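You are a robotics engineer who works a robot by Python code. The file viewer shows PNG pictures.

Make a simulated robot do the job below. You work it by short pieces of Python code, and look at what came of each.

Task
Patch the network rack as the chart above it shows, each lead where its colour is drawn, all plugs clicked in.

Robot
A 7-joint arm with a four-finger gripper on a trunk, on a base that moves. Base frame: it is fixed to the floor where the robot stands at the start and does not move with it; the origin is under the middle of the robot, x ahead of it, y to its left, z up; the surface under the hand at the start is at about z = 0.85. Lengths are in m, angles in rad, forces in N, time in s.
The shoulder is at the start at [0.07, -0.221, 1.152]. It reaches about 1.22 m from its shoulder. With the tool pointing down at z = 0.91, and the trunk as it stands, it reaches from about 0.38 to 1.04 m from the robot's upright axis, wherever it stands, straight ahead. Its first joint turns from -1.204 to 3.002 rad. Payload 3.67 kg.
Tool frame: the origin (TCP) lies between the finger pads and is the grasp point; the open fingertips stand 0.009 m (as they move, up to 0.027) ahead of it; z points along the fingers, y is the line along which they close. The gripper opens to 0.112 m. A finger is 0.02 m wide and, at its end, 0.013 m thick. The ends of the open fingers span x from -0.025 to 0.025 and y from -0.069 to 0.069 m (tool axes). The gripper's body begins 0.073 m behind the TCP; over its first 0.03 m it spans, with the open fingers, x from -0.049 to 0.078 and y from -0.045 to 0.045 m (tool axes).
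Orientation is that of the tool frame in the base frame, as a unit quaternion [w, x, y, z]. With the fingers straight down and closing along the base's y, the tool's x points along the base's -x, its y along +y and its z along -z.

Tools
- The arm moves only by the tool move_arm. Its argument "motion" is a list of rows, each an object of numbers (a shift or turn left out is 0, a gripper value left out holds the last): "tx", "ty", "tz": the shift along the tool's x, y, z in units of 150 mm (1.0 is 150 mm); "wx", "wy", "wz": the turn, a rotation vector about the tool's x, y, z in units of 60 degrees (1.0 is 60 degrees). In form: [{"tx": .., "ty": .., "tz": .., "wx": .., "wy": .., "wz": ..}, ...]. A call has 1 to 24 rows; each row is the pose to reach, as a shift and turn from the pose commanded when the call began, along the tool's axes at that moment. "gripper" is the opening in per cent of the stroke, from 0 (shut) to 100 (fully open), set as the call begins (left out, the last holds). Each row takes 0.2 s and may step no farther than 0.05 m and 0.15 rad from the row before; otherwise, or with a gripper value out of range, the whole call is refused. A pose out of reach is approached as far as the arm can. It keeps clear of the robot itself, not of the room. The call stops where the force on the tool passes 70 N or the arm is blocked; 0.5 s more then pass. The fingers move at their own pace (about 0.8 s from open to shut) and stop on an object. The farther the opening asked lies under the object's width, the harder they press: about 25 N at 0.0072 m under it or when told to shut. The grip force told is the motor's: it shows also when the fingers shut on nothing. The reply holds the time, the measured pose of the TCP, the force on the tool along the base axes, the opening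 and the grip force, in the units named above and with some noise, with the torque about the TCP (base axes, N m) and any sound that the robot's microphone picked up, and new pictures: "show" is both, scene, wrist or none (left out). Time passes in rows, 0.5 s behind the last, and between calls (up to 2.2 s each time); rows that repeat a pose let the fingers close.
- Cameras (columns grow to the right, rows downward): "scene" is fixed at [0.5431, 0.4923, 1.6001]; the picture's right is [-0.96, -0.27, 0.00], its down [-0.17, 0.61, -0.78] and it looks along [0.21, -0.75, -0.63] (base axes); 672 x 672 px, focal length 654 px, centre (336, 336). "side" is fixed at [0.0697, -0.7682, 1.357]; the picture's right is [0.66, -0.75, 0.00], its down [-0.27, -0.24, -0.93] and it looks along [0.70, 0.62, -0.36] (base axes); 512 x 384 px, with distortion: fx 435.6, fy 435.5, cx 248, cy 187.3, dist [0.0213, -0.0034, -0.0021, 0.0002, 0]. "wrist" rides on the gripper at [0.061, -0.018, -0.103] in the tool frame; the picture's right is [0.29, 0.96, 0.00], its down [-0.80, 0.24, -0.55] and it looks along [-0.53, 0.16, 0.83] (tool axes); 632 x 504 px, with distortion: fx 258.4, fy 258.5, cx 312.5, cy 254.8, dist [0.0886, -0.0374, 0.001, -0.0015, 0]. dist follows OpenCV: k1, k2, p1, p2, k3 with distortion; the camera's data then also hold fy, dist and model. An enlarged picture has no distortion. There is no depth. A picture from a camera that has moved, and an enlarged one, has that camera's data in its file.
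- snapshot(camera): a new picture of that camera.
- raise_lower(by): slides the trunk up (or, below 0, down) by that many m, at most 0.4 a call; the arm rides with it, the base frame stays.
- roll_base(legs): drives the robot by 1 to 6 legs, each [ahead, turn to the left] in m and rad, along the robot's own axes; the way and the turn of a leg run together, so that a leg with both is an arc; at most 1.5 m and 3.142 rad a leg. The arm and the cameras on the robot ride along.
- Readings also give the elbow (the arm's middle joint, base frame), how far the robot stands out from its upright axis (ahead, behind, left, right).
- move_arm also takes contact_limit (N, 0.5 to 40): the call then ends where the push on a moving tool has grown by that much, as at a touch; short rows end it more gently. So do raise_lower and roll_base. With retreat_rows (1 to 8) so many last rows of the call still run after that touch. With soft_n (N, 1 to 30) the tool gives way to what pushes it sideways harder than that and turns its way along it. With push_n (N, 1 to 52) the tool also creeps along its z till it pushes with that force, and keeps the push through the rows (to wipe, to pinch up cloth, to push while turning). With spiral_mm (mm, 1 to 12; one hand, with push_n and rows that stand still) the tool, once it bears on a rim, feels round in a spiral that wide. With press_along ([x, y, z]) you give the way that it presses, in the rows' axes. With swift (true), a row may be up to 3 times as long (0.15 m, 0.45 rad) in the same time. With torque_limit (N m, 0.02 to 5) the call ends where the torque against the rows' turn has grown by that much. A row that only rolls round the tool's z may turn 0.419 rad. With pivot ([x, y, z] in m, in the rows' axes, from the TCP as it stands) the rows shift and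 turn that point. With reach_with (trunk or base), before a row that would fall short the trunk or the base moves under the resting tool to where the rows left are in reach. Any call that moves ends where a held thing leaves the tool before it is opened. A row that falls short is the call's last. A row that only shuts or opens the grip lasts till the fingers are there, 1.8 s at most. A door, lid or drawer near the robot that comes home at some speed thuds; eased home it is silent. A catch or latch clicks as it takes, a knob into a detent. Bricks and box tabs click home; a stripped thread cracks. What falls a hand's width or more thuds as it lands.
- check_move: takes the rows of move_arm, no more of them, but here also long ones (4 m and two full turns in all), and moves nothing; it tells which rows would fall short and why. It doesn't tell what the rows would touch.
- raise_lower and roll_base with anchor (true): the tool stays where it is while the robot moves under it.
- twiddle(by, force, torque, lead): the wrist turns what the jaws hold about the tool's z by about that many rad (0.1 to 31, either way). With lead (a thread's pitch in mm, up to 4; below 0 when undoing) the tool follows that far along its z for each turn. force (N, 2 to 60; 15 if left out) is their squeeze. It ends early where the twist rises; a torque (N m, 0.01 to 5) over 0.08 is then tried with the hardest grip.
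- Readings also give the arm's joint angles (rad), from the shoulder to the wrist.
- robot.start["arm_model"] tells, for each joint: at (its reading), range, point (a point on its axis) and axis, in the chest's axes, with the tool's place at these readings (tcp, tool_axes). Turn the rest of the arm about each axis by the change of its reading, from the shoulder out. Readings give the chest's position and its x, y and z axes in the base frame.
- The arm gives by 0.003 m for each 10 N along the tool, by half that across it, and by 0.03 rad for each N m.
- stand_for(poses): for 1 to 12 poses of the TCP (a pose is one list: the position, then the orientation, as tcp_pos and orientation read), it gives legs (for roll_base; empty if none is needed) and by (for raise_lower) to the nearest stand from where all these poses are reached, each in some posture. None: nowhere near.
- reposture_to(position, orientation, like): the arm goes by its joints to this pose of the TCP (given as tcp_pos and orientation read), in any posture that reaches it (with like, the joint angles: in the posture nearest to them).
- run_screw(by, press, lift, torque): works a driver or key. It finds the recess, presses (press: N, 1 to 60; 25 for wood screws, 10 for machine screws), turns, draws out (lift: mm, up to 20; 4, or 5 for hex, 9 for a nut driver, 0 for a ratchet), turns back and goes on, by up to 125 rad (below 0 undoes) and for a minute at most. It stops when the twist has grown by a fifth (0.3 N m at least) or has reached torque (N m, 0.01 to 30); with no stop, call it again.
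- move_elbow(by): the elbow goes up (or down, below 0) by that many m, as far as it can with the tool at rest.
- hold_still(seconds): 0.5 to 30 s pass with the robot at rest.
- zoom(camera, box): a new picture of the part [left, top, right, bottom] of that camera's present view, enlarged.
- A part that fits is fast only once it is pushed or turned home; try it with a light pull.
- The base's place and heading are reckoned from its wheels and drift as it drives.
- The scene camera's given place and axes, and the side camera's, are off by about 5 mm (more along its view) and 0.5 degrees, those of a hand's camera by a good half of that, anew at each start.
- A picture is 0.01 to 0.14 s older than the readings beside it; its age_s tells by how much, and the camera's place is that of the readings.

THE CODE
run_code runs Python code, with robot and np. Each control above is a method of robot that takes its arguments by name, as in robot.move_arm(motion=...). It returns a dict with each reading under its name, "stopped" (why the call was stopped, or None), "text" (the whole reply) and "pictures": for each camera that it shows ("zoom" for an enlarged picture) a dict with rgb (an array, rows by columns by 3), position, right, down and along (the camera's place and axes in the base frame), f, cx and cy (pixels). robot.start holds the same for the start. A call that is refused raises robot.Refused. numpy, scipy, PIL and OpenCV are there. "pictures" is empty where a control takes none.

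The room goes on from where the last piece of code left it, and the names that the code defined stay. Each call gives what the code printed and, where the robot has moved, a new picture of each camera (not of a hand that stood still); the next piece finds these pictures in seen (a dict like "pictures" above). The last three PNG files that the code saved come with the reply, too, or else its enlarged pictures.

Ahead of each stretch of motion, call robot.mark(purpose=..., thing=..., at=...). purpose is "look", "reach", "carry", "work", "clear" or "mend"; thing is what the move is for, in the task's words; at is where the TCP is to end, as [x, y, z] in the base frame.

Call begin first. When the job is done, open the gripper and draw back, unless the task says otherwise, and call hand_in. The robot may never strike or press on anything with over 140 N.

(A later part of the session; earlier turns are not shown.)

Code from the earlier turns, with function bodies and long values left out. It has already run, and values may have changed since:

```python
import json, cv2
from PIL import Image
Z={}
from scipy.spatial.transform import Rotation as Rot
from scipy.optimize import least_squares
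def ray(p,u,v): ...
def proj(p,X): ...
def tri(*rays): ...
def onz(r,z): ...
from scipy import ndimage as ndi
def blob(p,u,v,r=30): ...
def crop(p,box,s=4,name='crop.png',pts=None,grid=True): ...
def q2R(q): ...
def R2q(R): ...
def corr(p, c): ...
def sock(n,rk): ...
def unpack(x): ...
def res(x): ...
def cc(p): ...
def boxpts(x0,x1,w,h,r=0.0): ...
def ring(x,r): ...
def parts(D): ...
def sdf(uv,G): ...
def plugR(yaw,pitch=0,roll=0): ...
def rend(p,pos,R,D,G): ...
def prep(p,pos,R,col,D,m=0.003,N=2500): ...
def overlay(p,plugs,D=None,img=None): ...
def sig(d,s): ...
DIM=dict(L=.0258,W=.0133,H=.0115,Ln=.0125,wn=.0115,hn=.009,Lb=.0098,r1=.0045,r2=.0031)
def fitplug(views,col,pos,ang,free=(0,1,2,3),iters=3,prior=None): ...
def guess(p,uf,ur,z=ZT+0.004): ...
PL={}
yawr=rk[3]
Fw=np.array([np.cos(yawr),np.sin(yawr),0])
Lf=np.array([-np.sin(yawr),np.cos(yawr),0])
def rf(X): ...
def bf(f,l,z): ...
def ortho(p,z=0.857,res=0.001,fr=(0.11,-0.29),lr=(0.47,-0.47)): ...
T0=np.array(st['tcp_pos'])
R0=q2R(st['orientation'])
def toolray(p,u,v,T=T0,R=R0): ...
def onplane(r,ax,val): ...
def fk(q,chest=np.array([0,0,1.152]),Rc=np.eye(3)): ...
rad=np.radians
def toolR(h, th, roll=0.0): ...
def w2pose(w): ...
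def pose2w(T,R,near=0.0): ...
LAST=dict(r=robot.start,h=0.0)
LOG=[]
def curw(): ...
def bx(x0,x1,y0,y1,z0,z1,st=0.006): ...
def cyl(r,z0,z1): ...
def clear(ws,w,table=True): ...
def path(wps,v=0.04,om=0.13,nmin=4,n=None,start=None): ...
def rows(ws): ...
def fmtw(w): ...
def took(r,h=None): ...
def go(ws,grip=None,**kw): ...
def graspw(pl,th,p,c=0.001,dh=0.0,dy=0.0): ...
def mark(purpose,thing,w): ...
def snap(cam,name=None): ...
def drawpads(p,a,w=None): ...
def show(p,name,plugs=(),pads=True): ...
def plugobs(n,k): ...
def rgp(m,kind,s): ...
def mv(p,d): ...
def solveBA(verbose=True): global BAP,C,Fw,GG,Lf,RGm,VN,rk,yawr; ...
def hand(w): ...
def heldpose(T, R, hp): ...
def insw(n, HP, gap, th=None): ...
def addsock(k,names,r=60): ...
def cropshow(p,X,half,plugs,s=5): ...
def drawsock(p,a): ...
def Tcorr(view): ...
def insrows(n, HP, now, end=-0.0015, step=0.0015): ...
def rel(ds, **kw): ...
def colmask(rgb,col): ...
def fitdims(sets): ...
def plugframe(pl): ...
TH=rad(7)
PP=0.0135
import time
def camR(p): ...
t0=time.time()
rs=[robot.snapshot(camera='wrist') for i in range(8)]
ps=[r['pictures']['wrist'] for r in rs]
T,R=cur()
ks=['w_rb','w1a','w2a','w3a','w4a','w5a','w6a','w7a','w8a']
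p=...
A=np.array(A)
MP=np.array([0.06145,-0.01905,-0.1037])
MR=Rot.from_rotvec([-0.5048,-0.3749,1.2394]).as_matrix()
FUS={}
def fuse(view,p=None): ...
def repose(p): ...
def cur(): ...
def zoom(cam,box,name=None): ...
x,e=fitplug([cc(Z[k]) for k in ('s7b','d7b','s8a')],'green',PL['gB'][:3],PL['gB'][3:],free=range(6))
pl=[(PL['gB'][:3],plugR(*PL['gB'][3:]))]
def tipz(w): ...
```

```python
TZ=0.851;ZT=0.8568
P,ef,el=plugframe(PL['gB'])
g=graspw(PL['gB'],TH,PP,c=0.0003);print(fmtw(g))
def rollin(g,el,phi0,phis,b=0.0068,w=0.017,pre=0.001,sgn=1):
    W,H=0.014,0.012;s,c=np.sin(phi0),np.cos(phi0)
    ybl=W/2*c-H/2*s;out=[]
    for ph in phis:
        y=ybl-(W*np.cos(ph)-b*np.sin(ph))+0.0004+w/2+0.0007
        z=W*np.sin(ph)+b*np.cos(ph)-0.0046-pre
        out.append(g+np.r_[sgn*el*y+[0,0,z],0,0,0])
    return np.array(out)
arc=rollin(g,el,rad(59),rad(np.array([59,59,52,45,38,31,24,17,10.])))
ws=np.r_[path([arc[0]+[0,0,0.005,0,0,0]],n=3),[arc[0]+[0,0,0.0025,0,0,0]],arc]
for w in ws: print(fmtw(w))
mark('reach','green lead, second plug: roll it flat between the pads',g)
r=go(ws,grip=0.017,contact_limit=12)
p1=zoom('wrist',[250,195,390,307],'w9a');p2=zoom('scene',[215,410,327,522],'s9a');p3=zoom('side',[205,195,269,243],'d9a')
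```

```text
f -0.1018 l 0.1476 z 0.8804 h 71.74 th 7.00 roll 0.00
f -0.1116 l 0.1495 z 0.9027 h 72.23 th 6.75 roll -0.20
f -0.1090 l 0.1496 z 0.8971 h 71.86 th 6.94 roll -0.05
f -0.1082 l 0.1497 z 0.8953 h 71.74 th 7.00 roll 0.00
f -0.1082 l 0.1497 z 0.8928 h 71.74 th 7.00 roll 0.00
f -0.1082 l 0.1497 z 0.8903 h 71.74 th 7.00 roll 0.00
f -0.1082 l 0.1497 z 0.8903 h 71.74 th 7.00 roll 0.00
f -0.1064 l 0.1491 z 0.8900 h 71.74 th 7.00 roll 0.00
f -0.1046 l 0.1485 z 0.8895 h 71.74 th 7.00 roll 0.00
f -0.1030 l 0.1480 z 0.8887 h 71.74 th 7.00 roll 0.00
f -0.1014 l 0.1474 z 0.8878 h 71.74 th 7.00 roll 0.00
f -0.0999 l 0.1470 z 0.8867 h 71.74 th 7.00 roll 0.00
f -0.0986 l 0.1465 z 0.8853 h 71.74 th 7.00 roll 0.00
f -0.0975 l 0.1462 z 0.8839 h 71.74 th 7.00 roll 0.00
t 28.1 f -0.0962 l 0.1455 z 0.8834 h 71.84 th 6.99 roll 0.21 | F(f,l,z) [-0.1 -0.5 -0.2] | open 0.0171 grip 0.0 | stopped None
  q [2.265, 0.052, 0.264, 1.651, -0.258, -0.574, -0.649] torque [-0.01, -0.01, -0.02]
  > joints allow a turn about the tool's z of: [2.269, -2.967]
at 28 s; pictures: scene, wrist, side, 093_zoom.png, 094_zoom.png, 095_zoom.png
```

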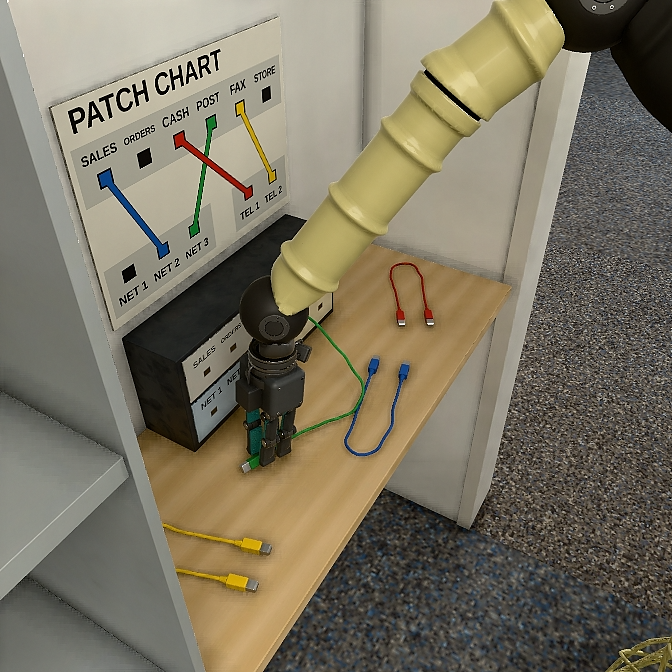

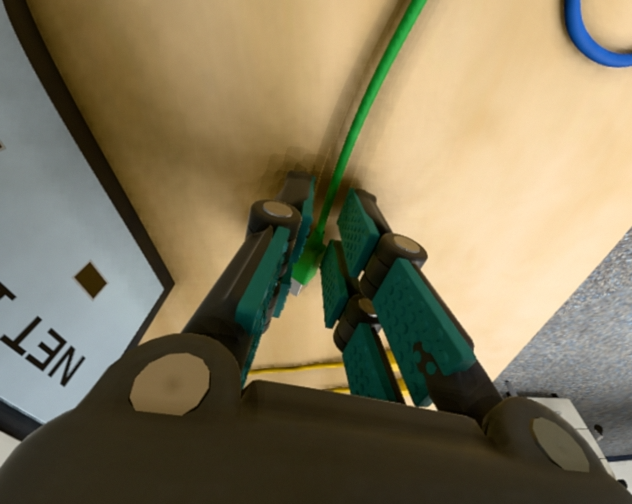

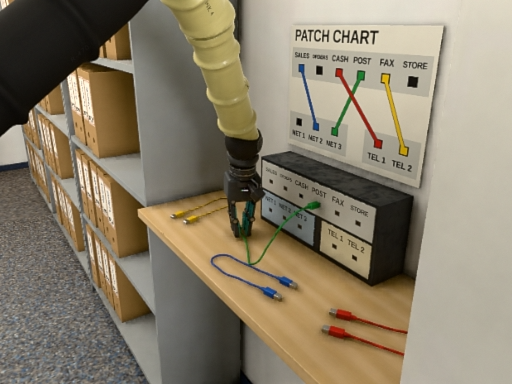

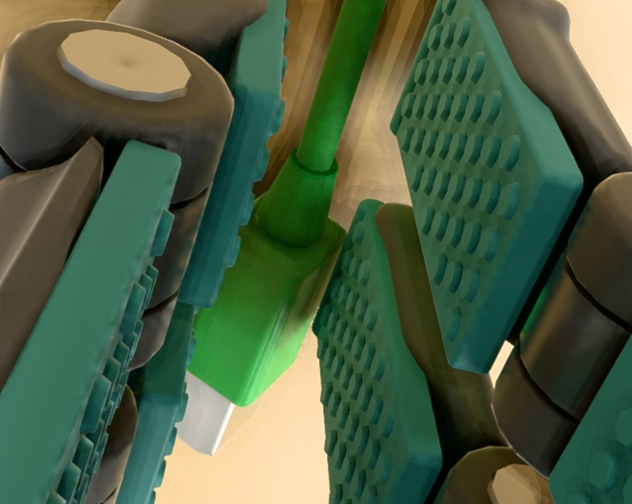

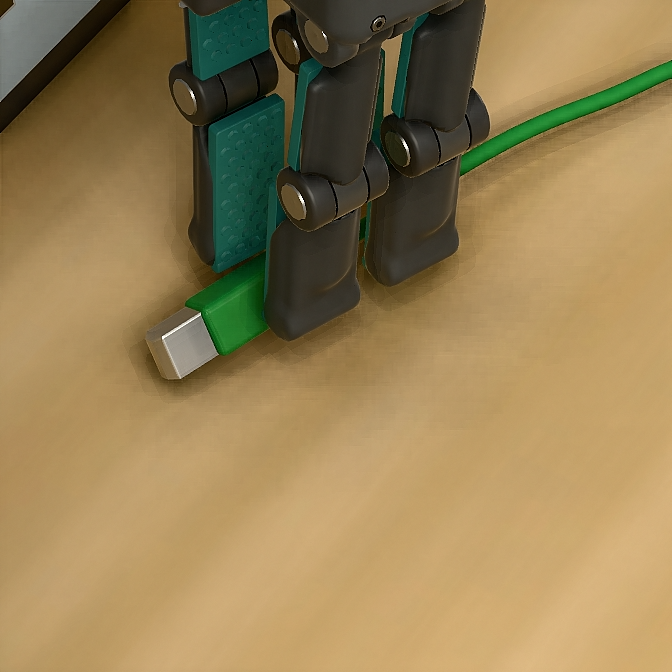

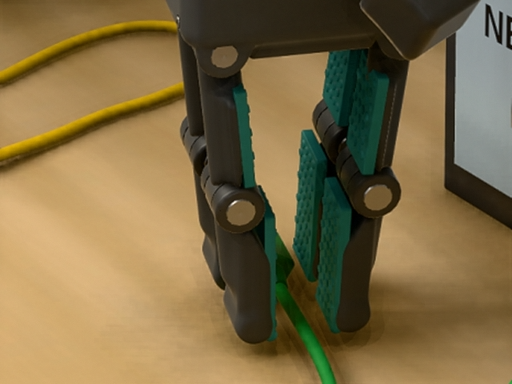

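```python
def validmask(rgb,col):
    a=rgb.astype(float)+4;R,G,B=a[...,0],a[...,1],a[...,2]
    teal=(G>R*1.25)&(B>0.72*G)&(B<1.18*G)
    mx=a.max(2);sat=(mx-a.min(2))/mx
    dark=(sat<0.36)&(mx<105)
    bad=ndi.binary_opening(teal|dark,iterations=1)
    return ~ndi.binary_dilation(bad,iterations=2)
_prep=prep
def prep(p,pos,R,col,D,m=0.003,N=2500):
    q=_prep(p,pos,R,col,D,m,N)
    if q is None: return None
    G,M,s=q
    if 'valid' not in p: p['valid']=validmask(p['rgb'],col)
    k=p['valid'][G[:,1],G[:,0]]
    return G[k],M[k],s
vs=[cc(Z[k]) for k in ('w9a','s9a','d9a')]
res_=[]
for ro in (-20,-40,-60):
    x0=PL['gB'].copy();x0[:3]+=Fw*0.004;x0[5]=rad(ro)
    x,e=fitplug(vs[:2],'green',x0[:3],x0[3:],free=range(6));res_.append((e,x));print(rf(x[:3]),np.degrees(x[3]-yawr),np.degrees(x[4:]),e)
x=min(res_,key=lambda a:a[0])[1]
T,R=cur();print(fmtw(curw()),'plug in tool',R.T@(x[:3]-T))
for i,k in enumerate(('w9a','s9a','d9a')): show(Z[k],f'o{i}.png',[(x[:3],plugR(*x[3:]))])
```

```text
[-0.0839  0.1829  0.8588] 68.09223229939425 [  2.7051 -13.2247] 0.3150292379158862
[-0.0842  0.1831  0.859 ] 69.0138114801619 [  2.8517 -60.3591] 0.26908387414062224
[-0.0841  0.1831  0.8589] 68.99669801795801 [  2.9328 -60.0922] 0.268547030567216
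f -0.0967 l 0.1455 z 0.8835 h 71.84 th 7.00 roll 0.22 plug in tool [-0.0364 -0.0003  0.0292]
at 28 s; pictures: o0.png, o1.png, o2.png
```

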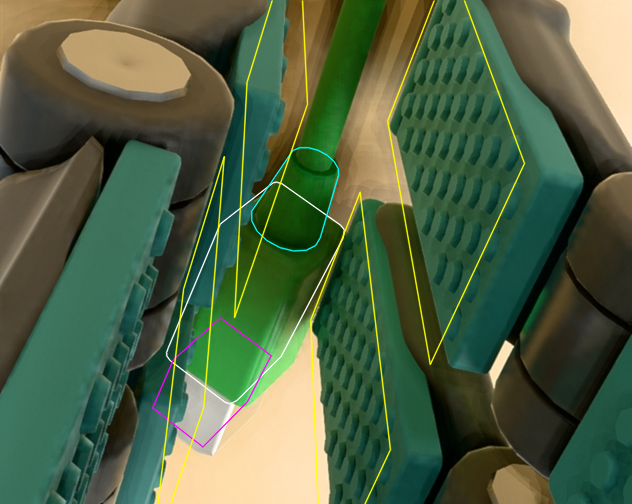

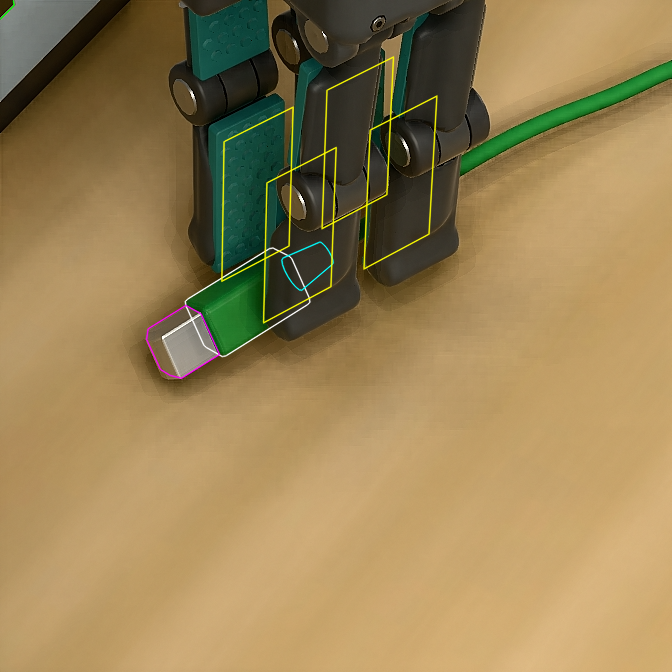

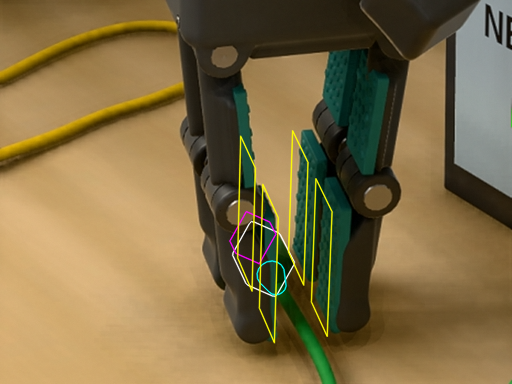

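```python
def tr(k,u,v,ax,val):
    p=cc(Z[k]);return np.round(onplane(toolray(p,u,v,p['T'],p['R']),ax,val)*1000,1)
print('d1a 32.5',[tr('d1a',*u,0,.0256)[1:] for u in [(154.8,21.8),(270.3,36.3),(153.5,135.5),(272,154.5)]],'tips',[tr('d1a',*u,0,.025)[1:] for u in [(184,238),(249,248),(179,147),(252,159)]])
print('d8a 23.7',[tr('d8a',*u,0,.0256)[1:] for u in [(186,59),(191,180),(313,163)]],'tips',[tr('d8a',*u,0,.025)[1:] for u in [(219,277),(281,268)]])
print('d9a 17.1',[tr('d9a',*u,0,.0256)[1:] for u in [(224,56),(240,213),(377,198)]],'tips',[tr('d9a',*u,0,.025)[1:] for u in [(276,339),(332,332)]])
print('d3a 14.2',[tr('d3a',*u,0,.0256)[1:] for u in [(171,35),(285,52),(187,148),(267,161)]],'tips',[tr('d3a',*u,0,.025)[1:] for u in [(218,248),(243,255)]])
print('d4a 14.0',[tr('d4a',*u,0,.0256)[1:] for u in [(119,4),(217,39),(126,149),(197,181)]],'tips',[tr('d4a',*u,0,.025)[1:] for u in [(150,288),(172,298)]])
a=np.hstack([cv2.resize(Z['d9a']['rgb'][100:380,160:440],(840,840),interpolation=cv2.INTER_CUBIC)])
Image.fromarray(a).save('o0.png')
Image.fromarray(cv2.resize(Z['d3a']['rgb'][90:290,140:340],(800,800),interpolation=cv2.INTER_CUBIC)).save('o1.png')
pz=zoom('wrist',[255,160,385,264],'w9b');show(pz,'o2.png')
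```

```text
d1a 32.5 [array([ 28.1, -78.5]), array([-28.5, -78.7]), array([ 29.7, -23.7]), array([-29.4, -22.8])] tips [array([15.2, 25.1]), array([-17.7,  24.9]), array([ 17.1, -19.6]), array([-19.3, -19. ])]
d8a 23.7 [array([ 26.5, -78.3]), array([ 24.2, -22.4]), array([-27.1, -23.7])] tips [array([11.8, 26.4]), array([-14.8,  25.9])]
d9a 17.1 [array([ 26.8, -78.6]), array([ 20.7, -22.9]), array([-22.8, -22.9])] tips [array([ 7.9, 25.4]), array([-10.2,  25.3])]
d3a 14.2 [array([ 28.3, -78.1]), array([-28.2, -78.2]), array([ 20.5, -23.5]), array([-19.8, -23.8])] tips [array([ 5.1, 24.8]), array([-7.7, 26. ])]
d4a 14.0 [array([ 27.4, -77.1]), array([-27.1, -79.1]), array([ 20.8, -23.6]), array([-19.7, -24.5])] tips [array([ 4.9, 25.8]), array([-7.8, 25. ])]
at 28 s; pictures: o0.png, o1.png, o2.png
```

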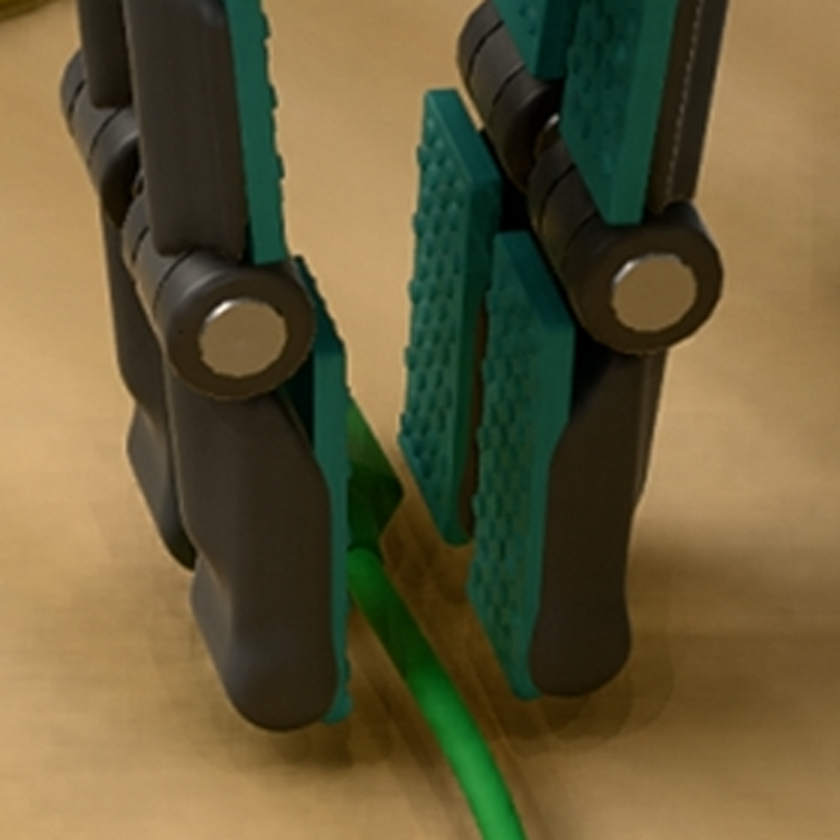

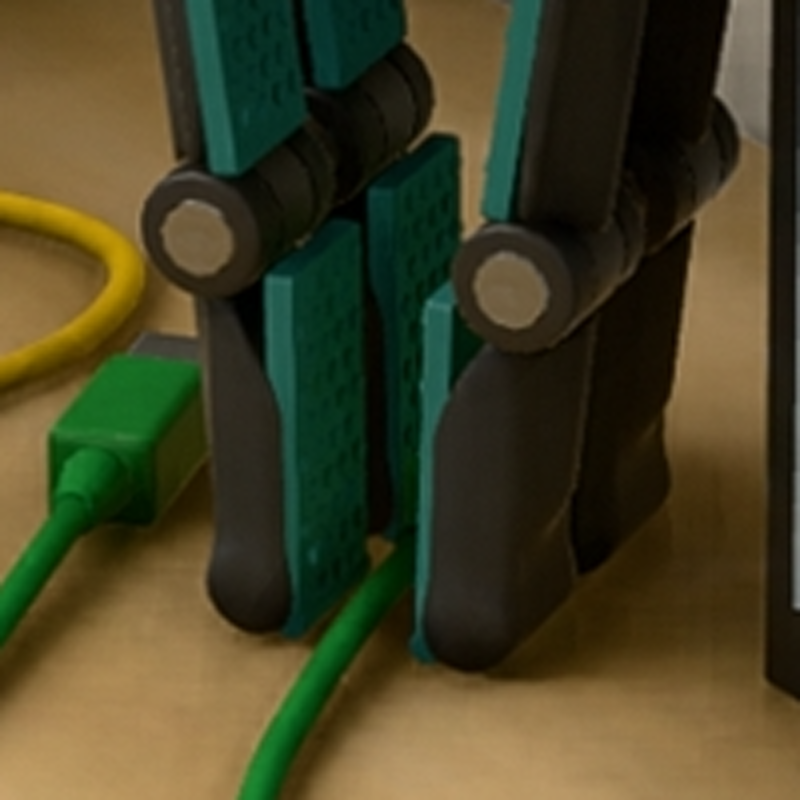

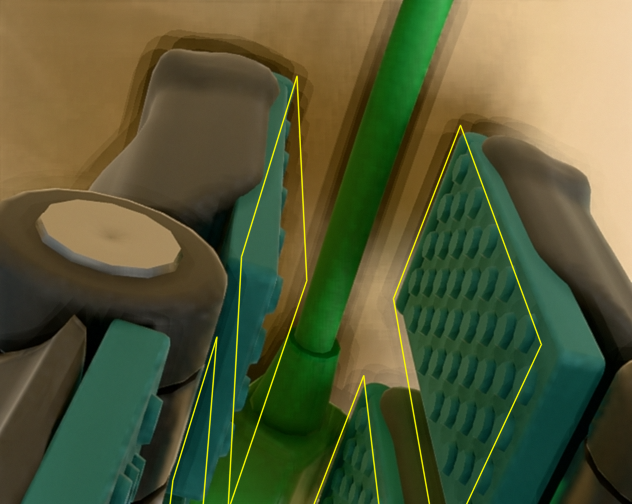

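```python
PL['gB']=x.copy();PL['gB'][2]=0.8597;PL['gB'][4]=0
def lipw(pl,y,h,lam,w,th=None,p=None,sgn=1):
    # TCP waypoint with the working fingertip's inner edge at side offset y and height h, at the rear end of the plug's body
    th=TH if th is None else th;p=PP if p is None else p
    P,ef,el=plugframe(pl);hd=pl[3]-yawr
    R=toolR(hd,th,-sgn*lam)
    Q=P-ef*DIM['L']+sgn*el*y;Q[2]=TZ+h
    Qt=np.array([-0.025+(DIM['L']-p)/np.cos(th),-sgn*w/2,0.0265])
    return np.r_[rf(bf(*Q)-R@Qt),hd,th,-sgn*lam]
def Qarc(phi0,ph,b=0.005):
    W,H=0.014,0.012
    return W/2*np.cos(phi0)-H/2*np.sin(phi0)-(W*np.cos(ph)-b*np.sin(ph)),W*np.sin(ph)+b*np.cos(ph)
y0,h0=Qarc(rad(59),rad(59));print(y0,h0)
top=lipw(PL['gB'],y0+0.001,h0+0.008,rad(13),0.017);w0=curw()
ws=path([w0+[0,0,0.010,0,0,rad(-2)],top],n=5,om=0.08)
for w in ws:print(fmtw(w))
mark('mend','green lead, second plug: roll it flat between the pads',top)
r=go(ws)
p1=zoom('wrist',[250,195,390,307],'w10a');p2=zoom('scene',[215,410,327,522],'s10a');p3=zoom('side',[205,195,269,243],'d10a')
```

```text
-0.004462433825072491 0.014575532584379844
f -0.0967 l 0.1455 z 0.8902 h 71.84 th 7.00 roll -0.83
f -0.0973 l 0.1456 z 0.8945 h 71.70 th 7.00 roll -3.98
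f -0.1024 l 0.1467 z 0.8956 h 70.50 th 7.00 roll -9.08
f -0.1070 l 0.1476 z 0.8958 h 69.40 th 7.00 roll -12.03
f -0.1087 l 0.1480 z 0.8958 h 69.00 th 7.00 roll -13.00
t 30.0 f -0.1074 l 0.1489 z 0.8969 h 68.87 th 7.17 roll -13.19 | F(f,l,z) [-0.1  0.9  0.1] | open 0.0171 grip 0.2 | stopped None
  q [2.367, -0.15, 0.152, 1.778, -0.269, -0.34, -0.492] torque [-0.02, 0.02, 0.0]
  > joints allow a turn about the tool's z of: [1.047, -3.142]
at 30 s; pictures: scene, wrist, side, 099_zoom.png, 100_zoom.png, 101_zoom.png
```

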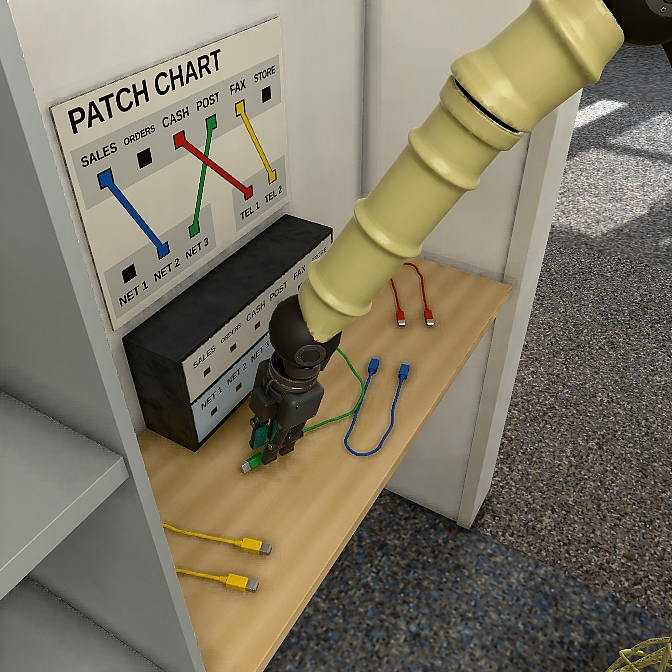

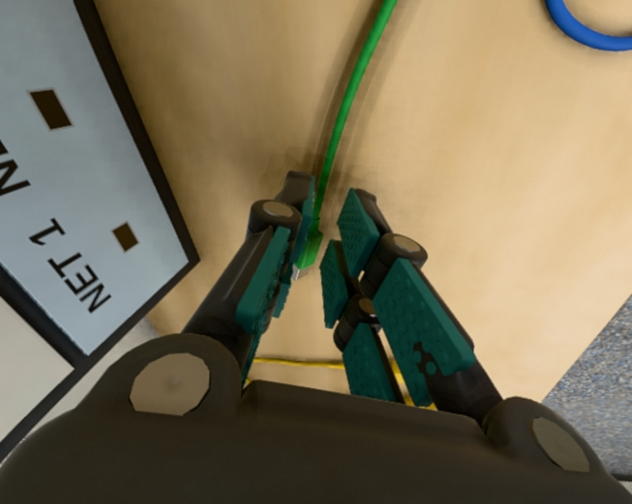

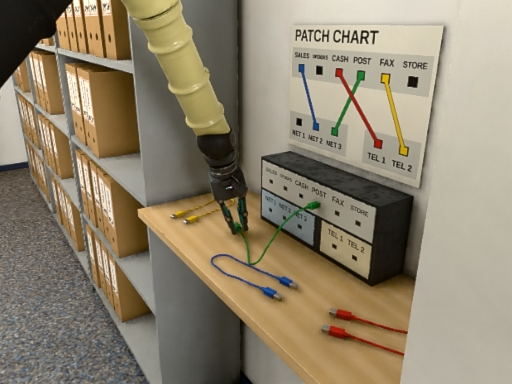

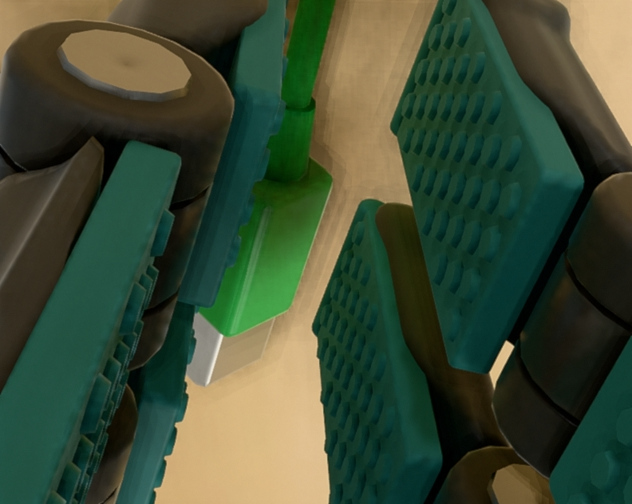

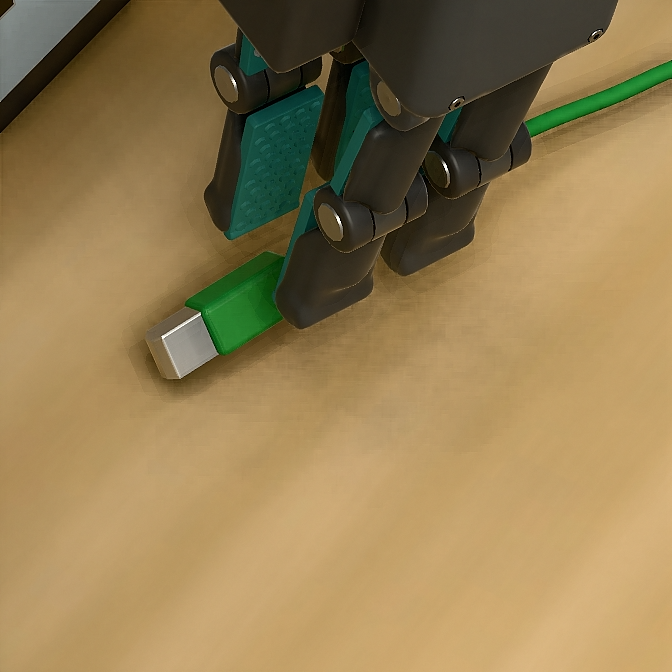

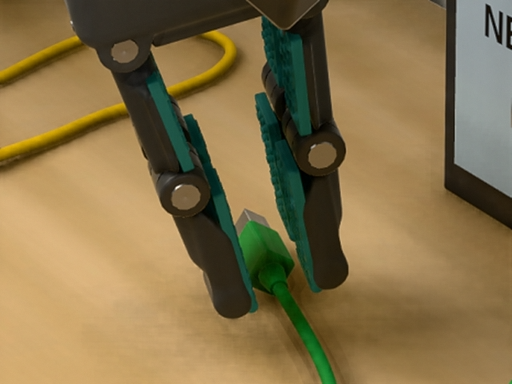

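```python
def caps(w):
    ky=w/2+0.0132;kz=-0.0782+np.sqrt(0.0555**2-(ky-0.028)**2)
    return [np.array([sx*0.0256,sy*y,z]) for sx in(1,-1) for sy in(1,-1) for y,z in((0.028,-0.0782),(ky,kz))]
def findcaps(p,w):
    q=cc(p);T,R=p['T'],p['R'];g=p['rgb'].astype(float).mean(2);out=[]
    a=np.linspace(0,2*np.pi,24,endpoint=False);circ=np.stack([0*a,np.cos(a),np.sin(a)],1)
    for c in caps(w):
        X=T+R@c;n=R[:,0]*np.sign(c[0]);v=q['position']-X;v/=np.linalg.norm(v)
        if n@v<0.35: continue
        u0=proj(q,X)[0];px=q['f']/np.linalg.norm(q['position']-X)*0.001
        if not(12*px<u0[0]+6*px<g.shape[1] and 6*px<u0[1]<g.shape[0]-6*px): continue
        ins=np.concatenate([proj(q,X+circ@R.T*r) for r in(0.0015,0.0029)]);ou=proj(q,X+circ@R.T*0.0047)
        d=np.arange(-3*px,3*px,0.4);D=np.stack(np.meshgrid(d,d),-1).reshape(-1,1,2)
        sm=lambda P:ndi.map_coordinates(g,[(P+D)[...,1],(P+D)[...,0]],order=1)
        I,Oo=sm(ins),sm(ou)
        sc=np.percentile(I,20,axis=1)-np.percentile(Oo,80,axis=1)
        if sc.max()<14: continue
        k=sc>0.8*sc.max();out.append((c,u0+D[k,0].mean(0),sc.max()))
    return out
def toolfix(ps,w=None,verbose=True):
    w=w or LAST['r']['opening'];T,R=ps[0]['T'],ps[0]['R']
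    ob=[(cc(p),c,u) for p in ps for c,u,s in findcaps(p,w)]
    def f(x):
        R1=Rot.from_rotvec(x[3:]).as_matrix()@R
        return np.r_[np.concatenate([(proj(q,T+x[:3]+R1@c)[0]-u)/(q['f']/3500*1.0) for q,c,u in ob]+[np.zeros(0)]),x[:3]/0.001,x[3:]/0.002]
    s=least_squares(f,np.zeros(6),x_scale=0.001)
    if verbose: print('toolfix',len(ob),'caps; shift (f,l,z) mm',np.round([s.x[:3]@Fw*1e3,s.x[:3]@Lf*1e3,s.x[2]*1e3],2),'rot',np.round(s.x[3:]*1e3,1),'res',np.round(s.fun[:-6],1))
    return T+s.x[:3],Rot.from_rotvec(s.x[3:]).as_matrix()@R
for k in ('4','8','9','10'): toolfix([Z['s%sa'%k],Z['d%sa'%k]],w={'4':.014,'8':.0237}.get(k,.0171))
Tc,Rc=toolfix([p2,p3])
vs=[cc(Z[k]) for k in ('s10a','d10a')]
x,e=fitplug(vs,'green',PL['gB'][:3],PL['gB'][3:],free=(0,1,2,3,5));print(rf(x[:3]),np.degrees(x[3]-yawr),np.degrees(x[4:]),e)
PL['gB']=x
def pose_as(p,T,R):
    q=dict(p,T=T,R=R)
    if p['cam']=='wrist': q['position']=T+R@MP;q['right'],q['down'],q['along']=(R@MR).T
    return q
for i,k in enumerate(('w10a','s10a','d10a')): show(pose_as(Z[k],Tc,Rc),f'o{i}.png',[(x[:3],plugR(*x[3:]))])
```

```text
toolfix 2 caps; shift (f,l,z) mm [-0.57  0.22  0.61] rot [-0.3 -0.   0.1] res [-0.2 -0.2 -0.   0.3]
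toolfix 3 caps; shift (f,l,z) mm [ 1.14 -0.87  0.09] rot [0.1 0.4 0. ] res [-0.2  0.5  0.5 -0.3 -0.8 -0.2]
toolfix 4 caps; shift (f,l,z) mm [ 1.29 -0.18  0.06] rot [ 0.4  0.5 -0.4] res [ 0.5  0.5  0.3  0.  -0.1 -0.3  0.1 -0.2]
toolfix 4 caps; shift (f,l,z) mm [ 1.03 -0.36 -0.48] rot [ 0.6  0.7 -0.6] res [ 0.6  0.6  0.3  0.2  0.2 -0.5 -0.1 -0.5]
toolfix 4 caps; shift (f,l,z) mm [ 1.03 -0.36 -0.48] rot [ 0.6  0.7 -0.6] res [ 0.6  0.6  0.3  0.2  0.2 -0.5 -0.1 -0.5]
[-0.0844  0.184   0.8595] 71.19451858623374 [  0.     -58.5806] 0.2781520485407822
at 30 s; pictures: o0.png, o1.png, o2.png
```

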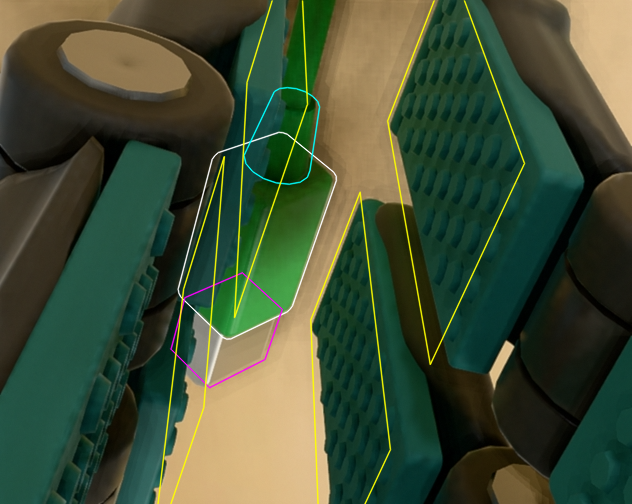

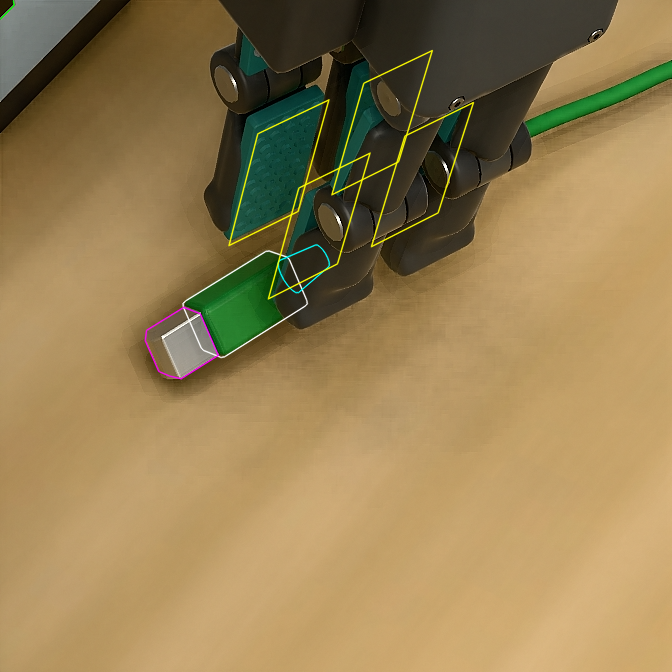

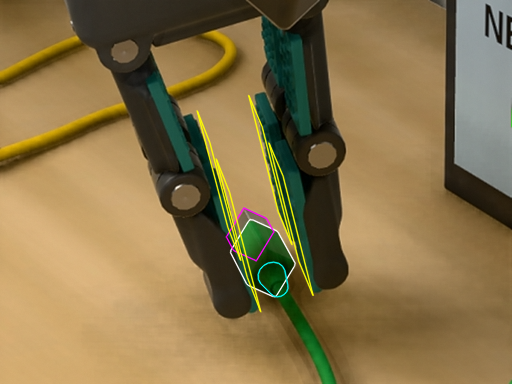

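```python
FUS[len(LOG)]=(Tc,Rc,True)
phi0=rad(58.6);B0=0.0055;PLs=PL['gB'].copy()
def arcw(ph,lam,pre=0.001,w=0.017):
    y,h=Qarc(phi0,rad(ph),B0);return lipw(PLs,y+0.0003,h-pre,rad(lam),w)
a0=arcw(58.6,13)
ws=np.array([a0+[0,0,dz,0,0,0] for dz in (0.007,0.004,0.002,0.0005)]+[arcw(ph,13) for ph in (58.6,52,46,40,35,30)])
print(fmtw(curw()));print(fmtw(ws[0]));print(fmtw(ws[-1]))
r=go(ws,contact_limit=12)
def look3(tag,wb=(250,195,390,307),sb=(215,410,327,522),db=(205,195,269,243)):
    return zoom('wrist',wb,'w'+tag),zoom('scene',sb,'s'+tag),zoom('side',db,'d'+tag)
p1,p2,p3=look3('11a')
```

```text
f -0.1066 l 0.1482 z 0.8963 h 68.81 th 7.18 roll -13.12
f -0.1073 l 0.1479 z 0.8940 h 71.19 th 7.00 roll -13.00
f -0.1009 l 0.1457 z 0.8840 h 71.19 th 7.00 roll -13.00
t 32.5 f -0.1016 l 0.1469 z 0.8839 h 71.28 th 6.65 roll -12.95 | F(f,l,z) [-0.4  0.3  0.6] | open 0.0171 grip 0.1 | stopped None
  q [2.339, -0.133, 0.154, 1.761, -0.291, -0.34, -0.524] torque [0.02, -0.01, -0.03]
  > joints allow a turn about the tool's z of: [1.222, -3.142]
at 33 s; pictures: scene, wrist, side, 104_zoom.png, 105_zoom.png, 106_zoom.png
```

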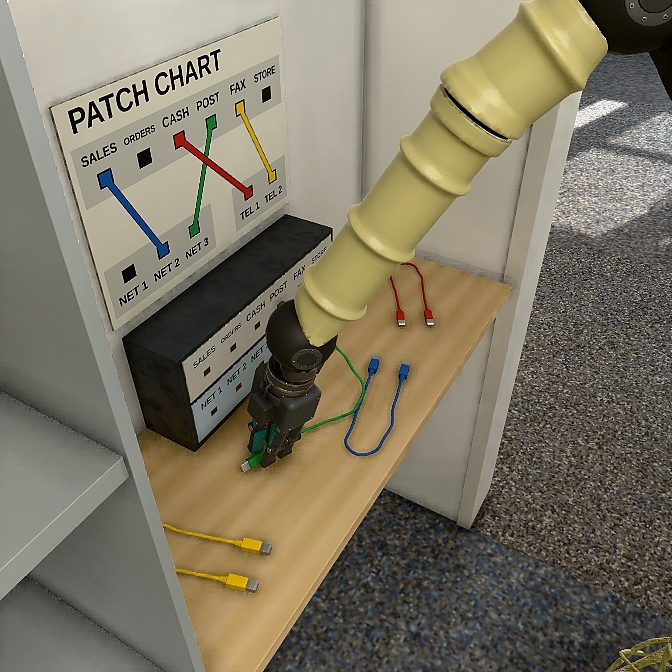

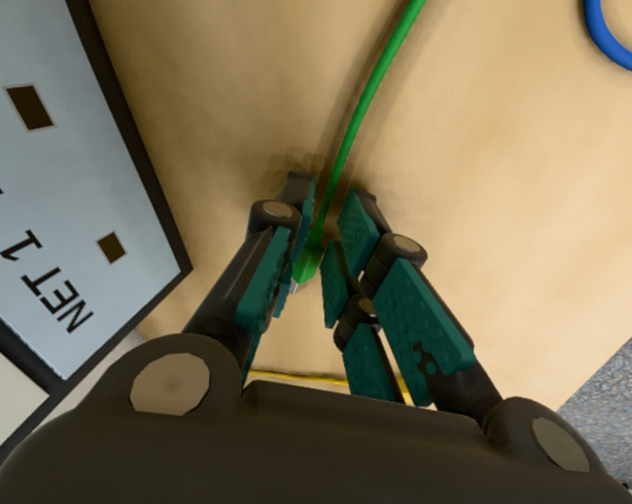

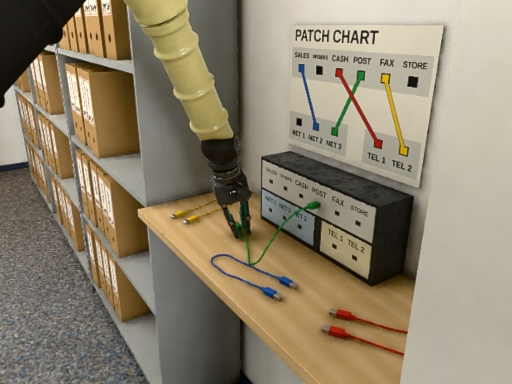

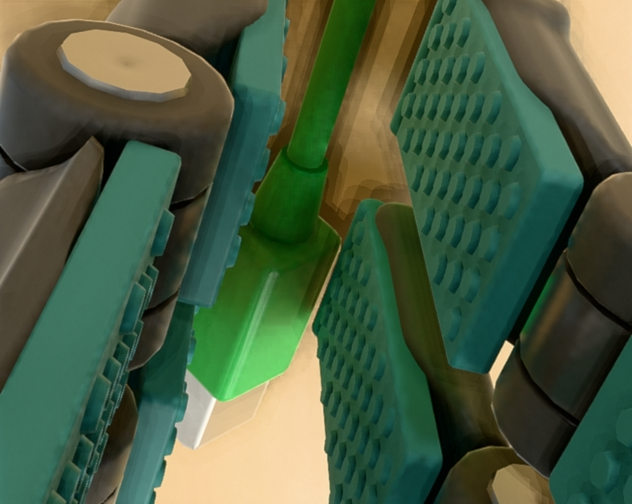

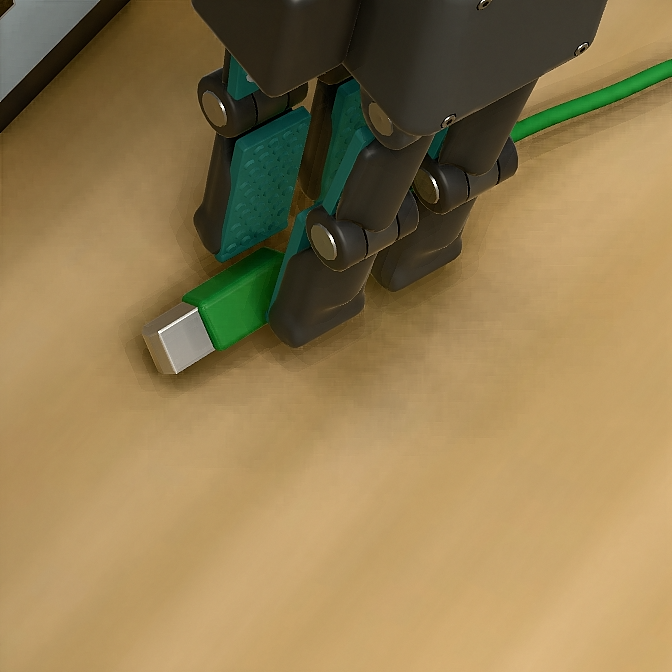

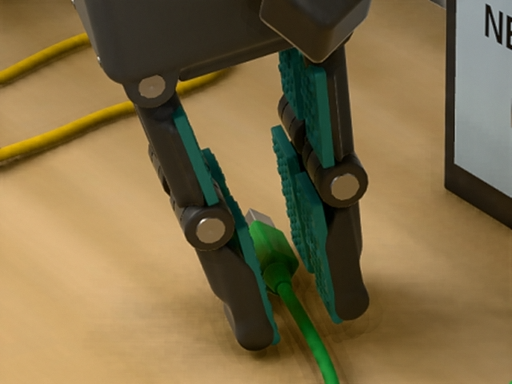

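```python
Tc,Rc=toolfix([p2,p3])
vs=[cc(pose_as(Z[k],Tc,Rc)) for k in ('s11a','d11a','w11a')]
for ro in (-35,-58):
    x,e=fitplug(vs,'green',PL['gB'][:3],[PL['gB'][3],0,rad(ro)],free=range(6));print(rf(x[:3]),np.degrees(x[3]-yawr),np.degrees(x[4:]),e)
for i,k in enumerate(('w11a','s11a','d11a')): show(pose_as(Z[k],Tc,Rc),f'o{i}.png',[(x[:3],plugR(*x[3:]))])
def section(x,Tc,Rc,w):
    Rp=plugR(*x[3:]);P,ef,el=plugframe(x)
    def yz(X): d=rf(X)-P;return np.round([d@ef*1e3,d@el*1e3,(rf(X)[2]-TZ)*1e3],1)
    for nm,c in dict(TL=(7,6),TR=(-7,6),BR=(-7,-6),BL=(7,-6)).items(): print(nm,yz(x[:3]+Rp@np.array([-.0258,c[0]/1e3,c[1]/1e3])))
    for s,nm in((-1,'right lip'),(1,'left lip')): print(nm,[yz(Tc+Rc@np.array([xx,s*w/2,.0255])) for xx in(-.025,-.0126,.025)])
section(x,Tc,Rc,0.0175)
```

```text
toolfix 4 caps; shift (f,l,z) mm [ 0.84 -0.49  0.3 ] rot [ 0.5  0.5 -0.4] res [ 0.4  0.6  0.3  0.2 -0.1 -0.4  0.1 -0.2]
[-0.0821  0.1831  0.8597] 70.34494739623189 [ -0.8766 -26.189 ] 0.32491599176835523
[-0.0827  0.1831  0.8593] 71.21942506550015 [  0.7205 -58.8845] 0.32448876933827525
TL [-25.8   8.8   5.7]
TR [-25.7   1.5  17.7]
BR [-25.8  -8.8  11.5]
BL [-25.9  -1.5  -0.5]
right lip [array([-12.9,  -8.3,  13.3]), array([-25.2,  -8.6,  11.9]), array([-62.6,  -9.6,   7.7])]
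left lip [array([-12.9,   8.8,   9.4]), array([-25.2,   8.4,   8. ]), array([-62.6,   7.5,   3.8])]
at 33 s; pictures: o0.png, o1.png, o2.png
```

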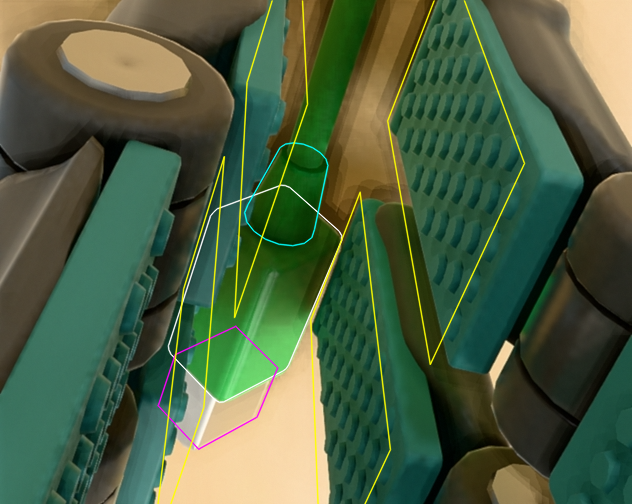

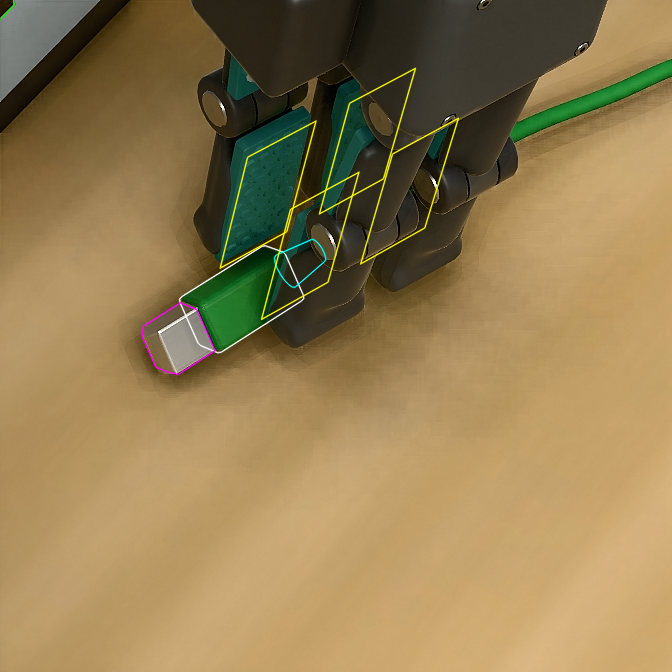

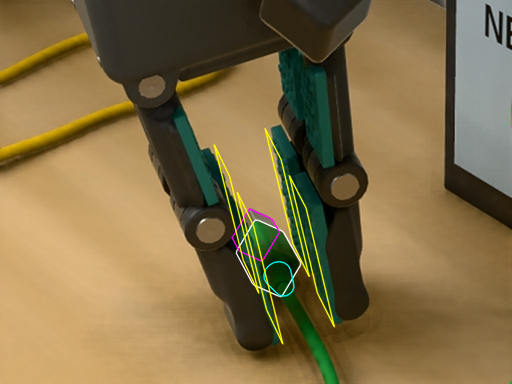

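```python
FUS[len(LOG)]=(Tc,Rc,True)
PLs=x.copy();PLs[4]=0;phi0=rad(58.9);B0=0.006
w0=curw();a0=arcw(58.9,12,pre=0.0032)
ws=np.array([w0+[0,0,0.003,0,0,0],0.5*(w0+a0)+[0,0,0.0065,0,0,0]]+[a0+[0,0,dz,0,0,0] for dz in (0.006,0.0035,0.0015)]+[arcw(ph,la,pre=pr) for ph,la,pr in ((58.9,12,.0032),(52,12,.0032),(46,12,.0032),(40,11.5,.003),(34,11,.003))])
for w in ws:print(fmtw(w))
r=go(ws,contact_limit=16)
p1,p2,p3=look3('12a')
```

```text
f -0.1008 l 0.1463 z 0.8872 h 71.22 th 6.65 roll -12.92
f -0.1032 l 0.1467 z 0.8913 h 71.22 th 6.83 roll -12.46
f -0.1057 l 0.1470 z 0.8913 h 71.22 th 7.00 roll -12.00
f -0.1057 l 0.1470 z 0.8888 h 71.22 th 7.00 roll -12.00
f -0.1057 l 0.1470 z 0.8868 h 71.22 th 7.00 roll -12.00
f -0.1057 l 0.1470 z 0.8853 h 71.22 th 7.00 roll -12.00
f -0.1040 l 0.1465 z 0.8850 h 71.22 th 7.00 roll -12.00
f -0.1026 l 0.1460 z 0.8845 h 71.22 th 7.00 roll -12.00
f -0.1010 l 0.1454 z 0.8842 h 71.22 th 7.00 roll -11.50
f -0.0995 l 0.1449 z 0.8835 h 71.22 th 7.00 roll -11.00
t 35.0 f -0.1001 l 0.1452 z 0.8836 h 70.99 th 7.27 roll -11.33 | F(f,l,z) [-0.2  0.6  0. ] | open 0.0171 grip 0.1 | stopped None
  q [2.33, -0.101, 0.168, 1.752, -0.29, -0.358, -0.539] torque [0.02, -0.01, 0.01]
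  > joints allow a turn about the tool's z of: [1.571, -3.142]
at 35 s; pictures: scene, wrist, side, 109_zoom.png, 110_zoom.png, 111_zoom.png
```

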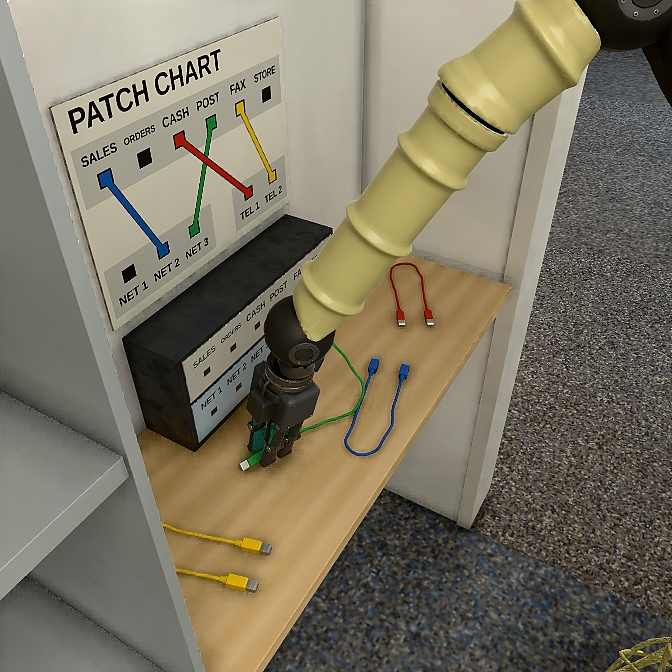

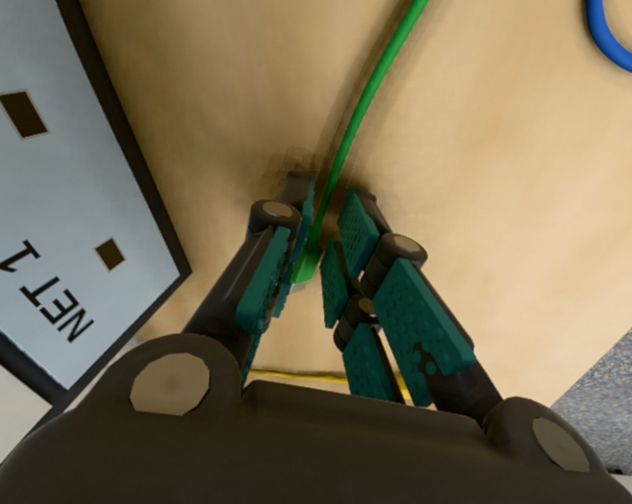

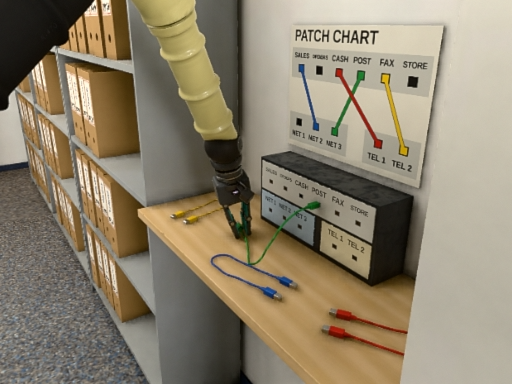

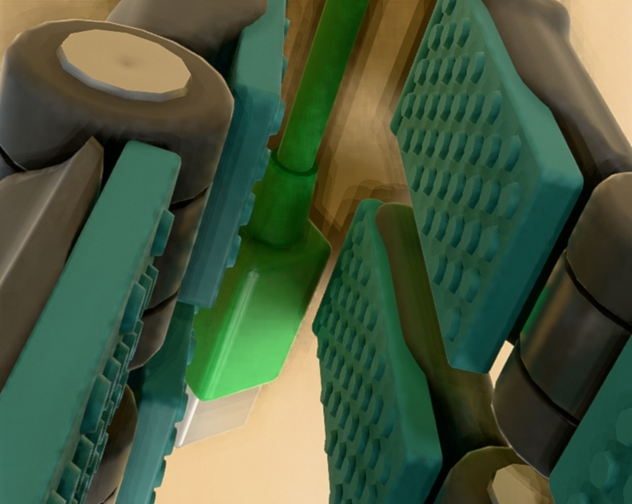

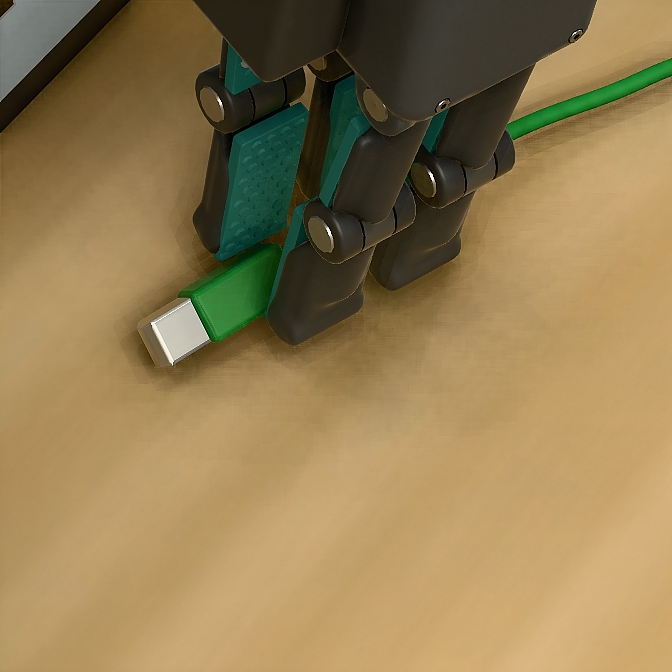

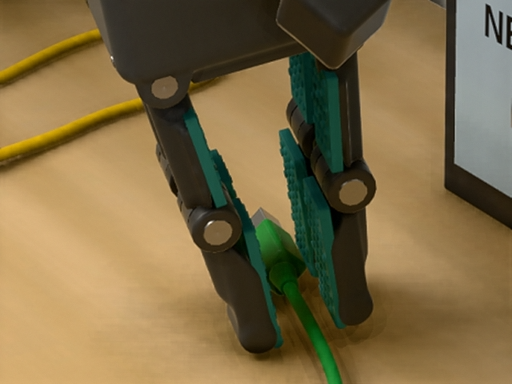

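```python
Tc,Rc=toolfix([p2,p3])
vs=[cc(pose_as(Z[k],Tc,Rc)) for k in ('s12a','d12a','w12a')]
res_=[]
for ro in (-30,-45):
    x,e=fitplug(vs,'green',PLs[:3]+0.002*Fw,[PLs[3],0,rad(ro)],free=range(6));res_.append((e,x));print(rf(x[:3]),np.degrees(x[3]-yawr),np.degrees(x[4:]),e)
x=min(res_,key=lambda a:a[0])[1]
for i,k in enumerate(('w12a','s12a','d12a')): show(pose_as(Z[k],Tc,Rc),f'o{i}.png',[(x[:3],plugR(*x[3:]))])
section(x,Tc,Rc,0.0175)
```

```text
toolfix 4 caps; shift (f,l,z) mm [ 1.06 -0.07 -0.4 ] rot [ 0.1  0.4 -0.2] res [ 0.3  0.1  0.1  0.4 -0.1 -0.6  0.  -0.1]
[-0.0812  0.1823  0.8594] 72.60518306560193 [  0.1249 -32.4068] 0.3031603864006002
[-0.0811  0.1822  0.8593] 72.0656539982725 [  1.0617 -45.8531] 0.3049238190715027
TL [-25.8   9.1   9.8]
TR [-25.8  -2.7  17.3]
BR [-25.8  -9.1   7.1]
BL [-25.8   2.7  -0.4]
right lip [array([-13.4,  -7.5,  12.2]), array([-25.7,  -7.5,  10.7]), array([-63. ,  -7.3,   6. ])]
left lip [array([-12.9,   9.7,   8.8]), array([-25.2,   9.7,   7.3]), array([-62.5,   9.8,   2.6])]
at 35 s; pictures: o0.png, o1.png, o2.png
```

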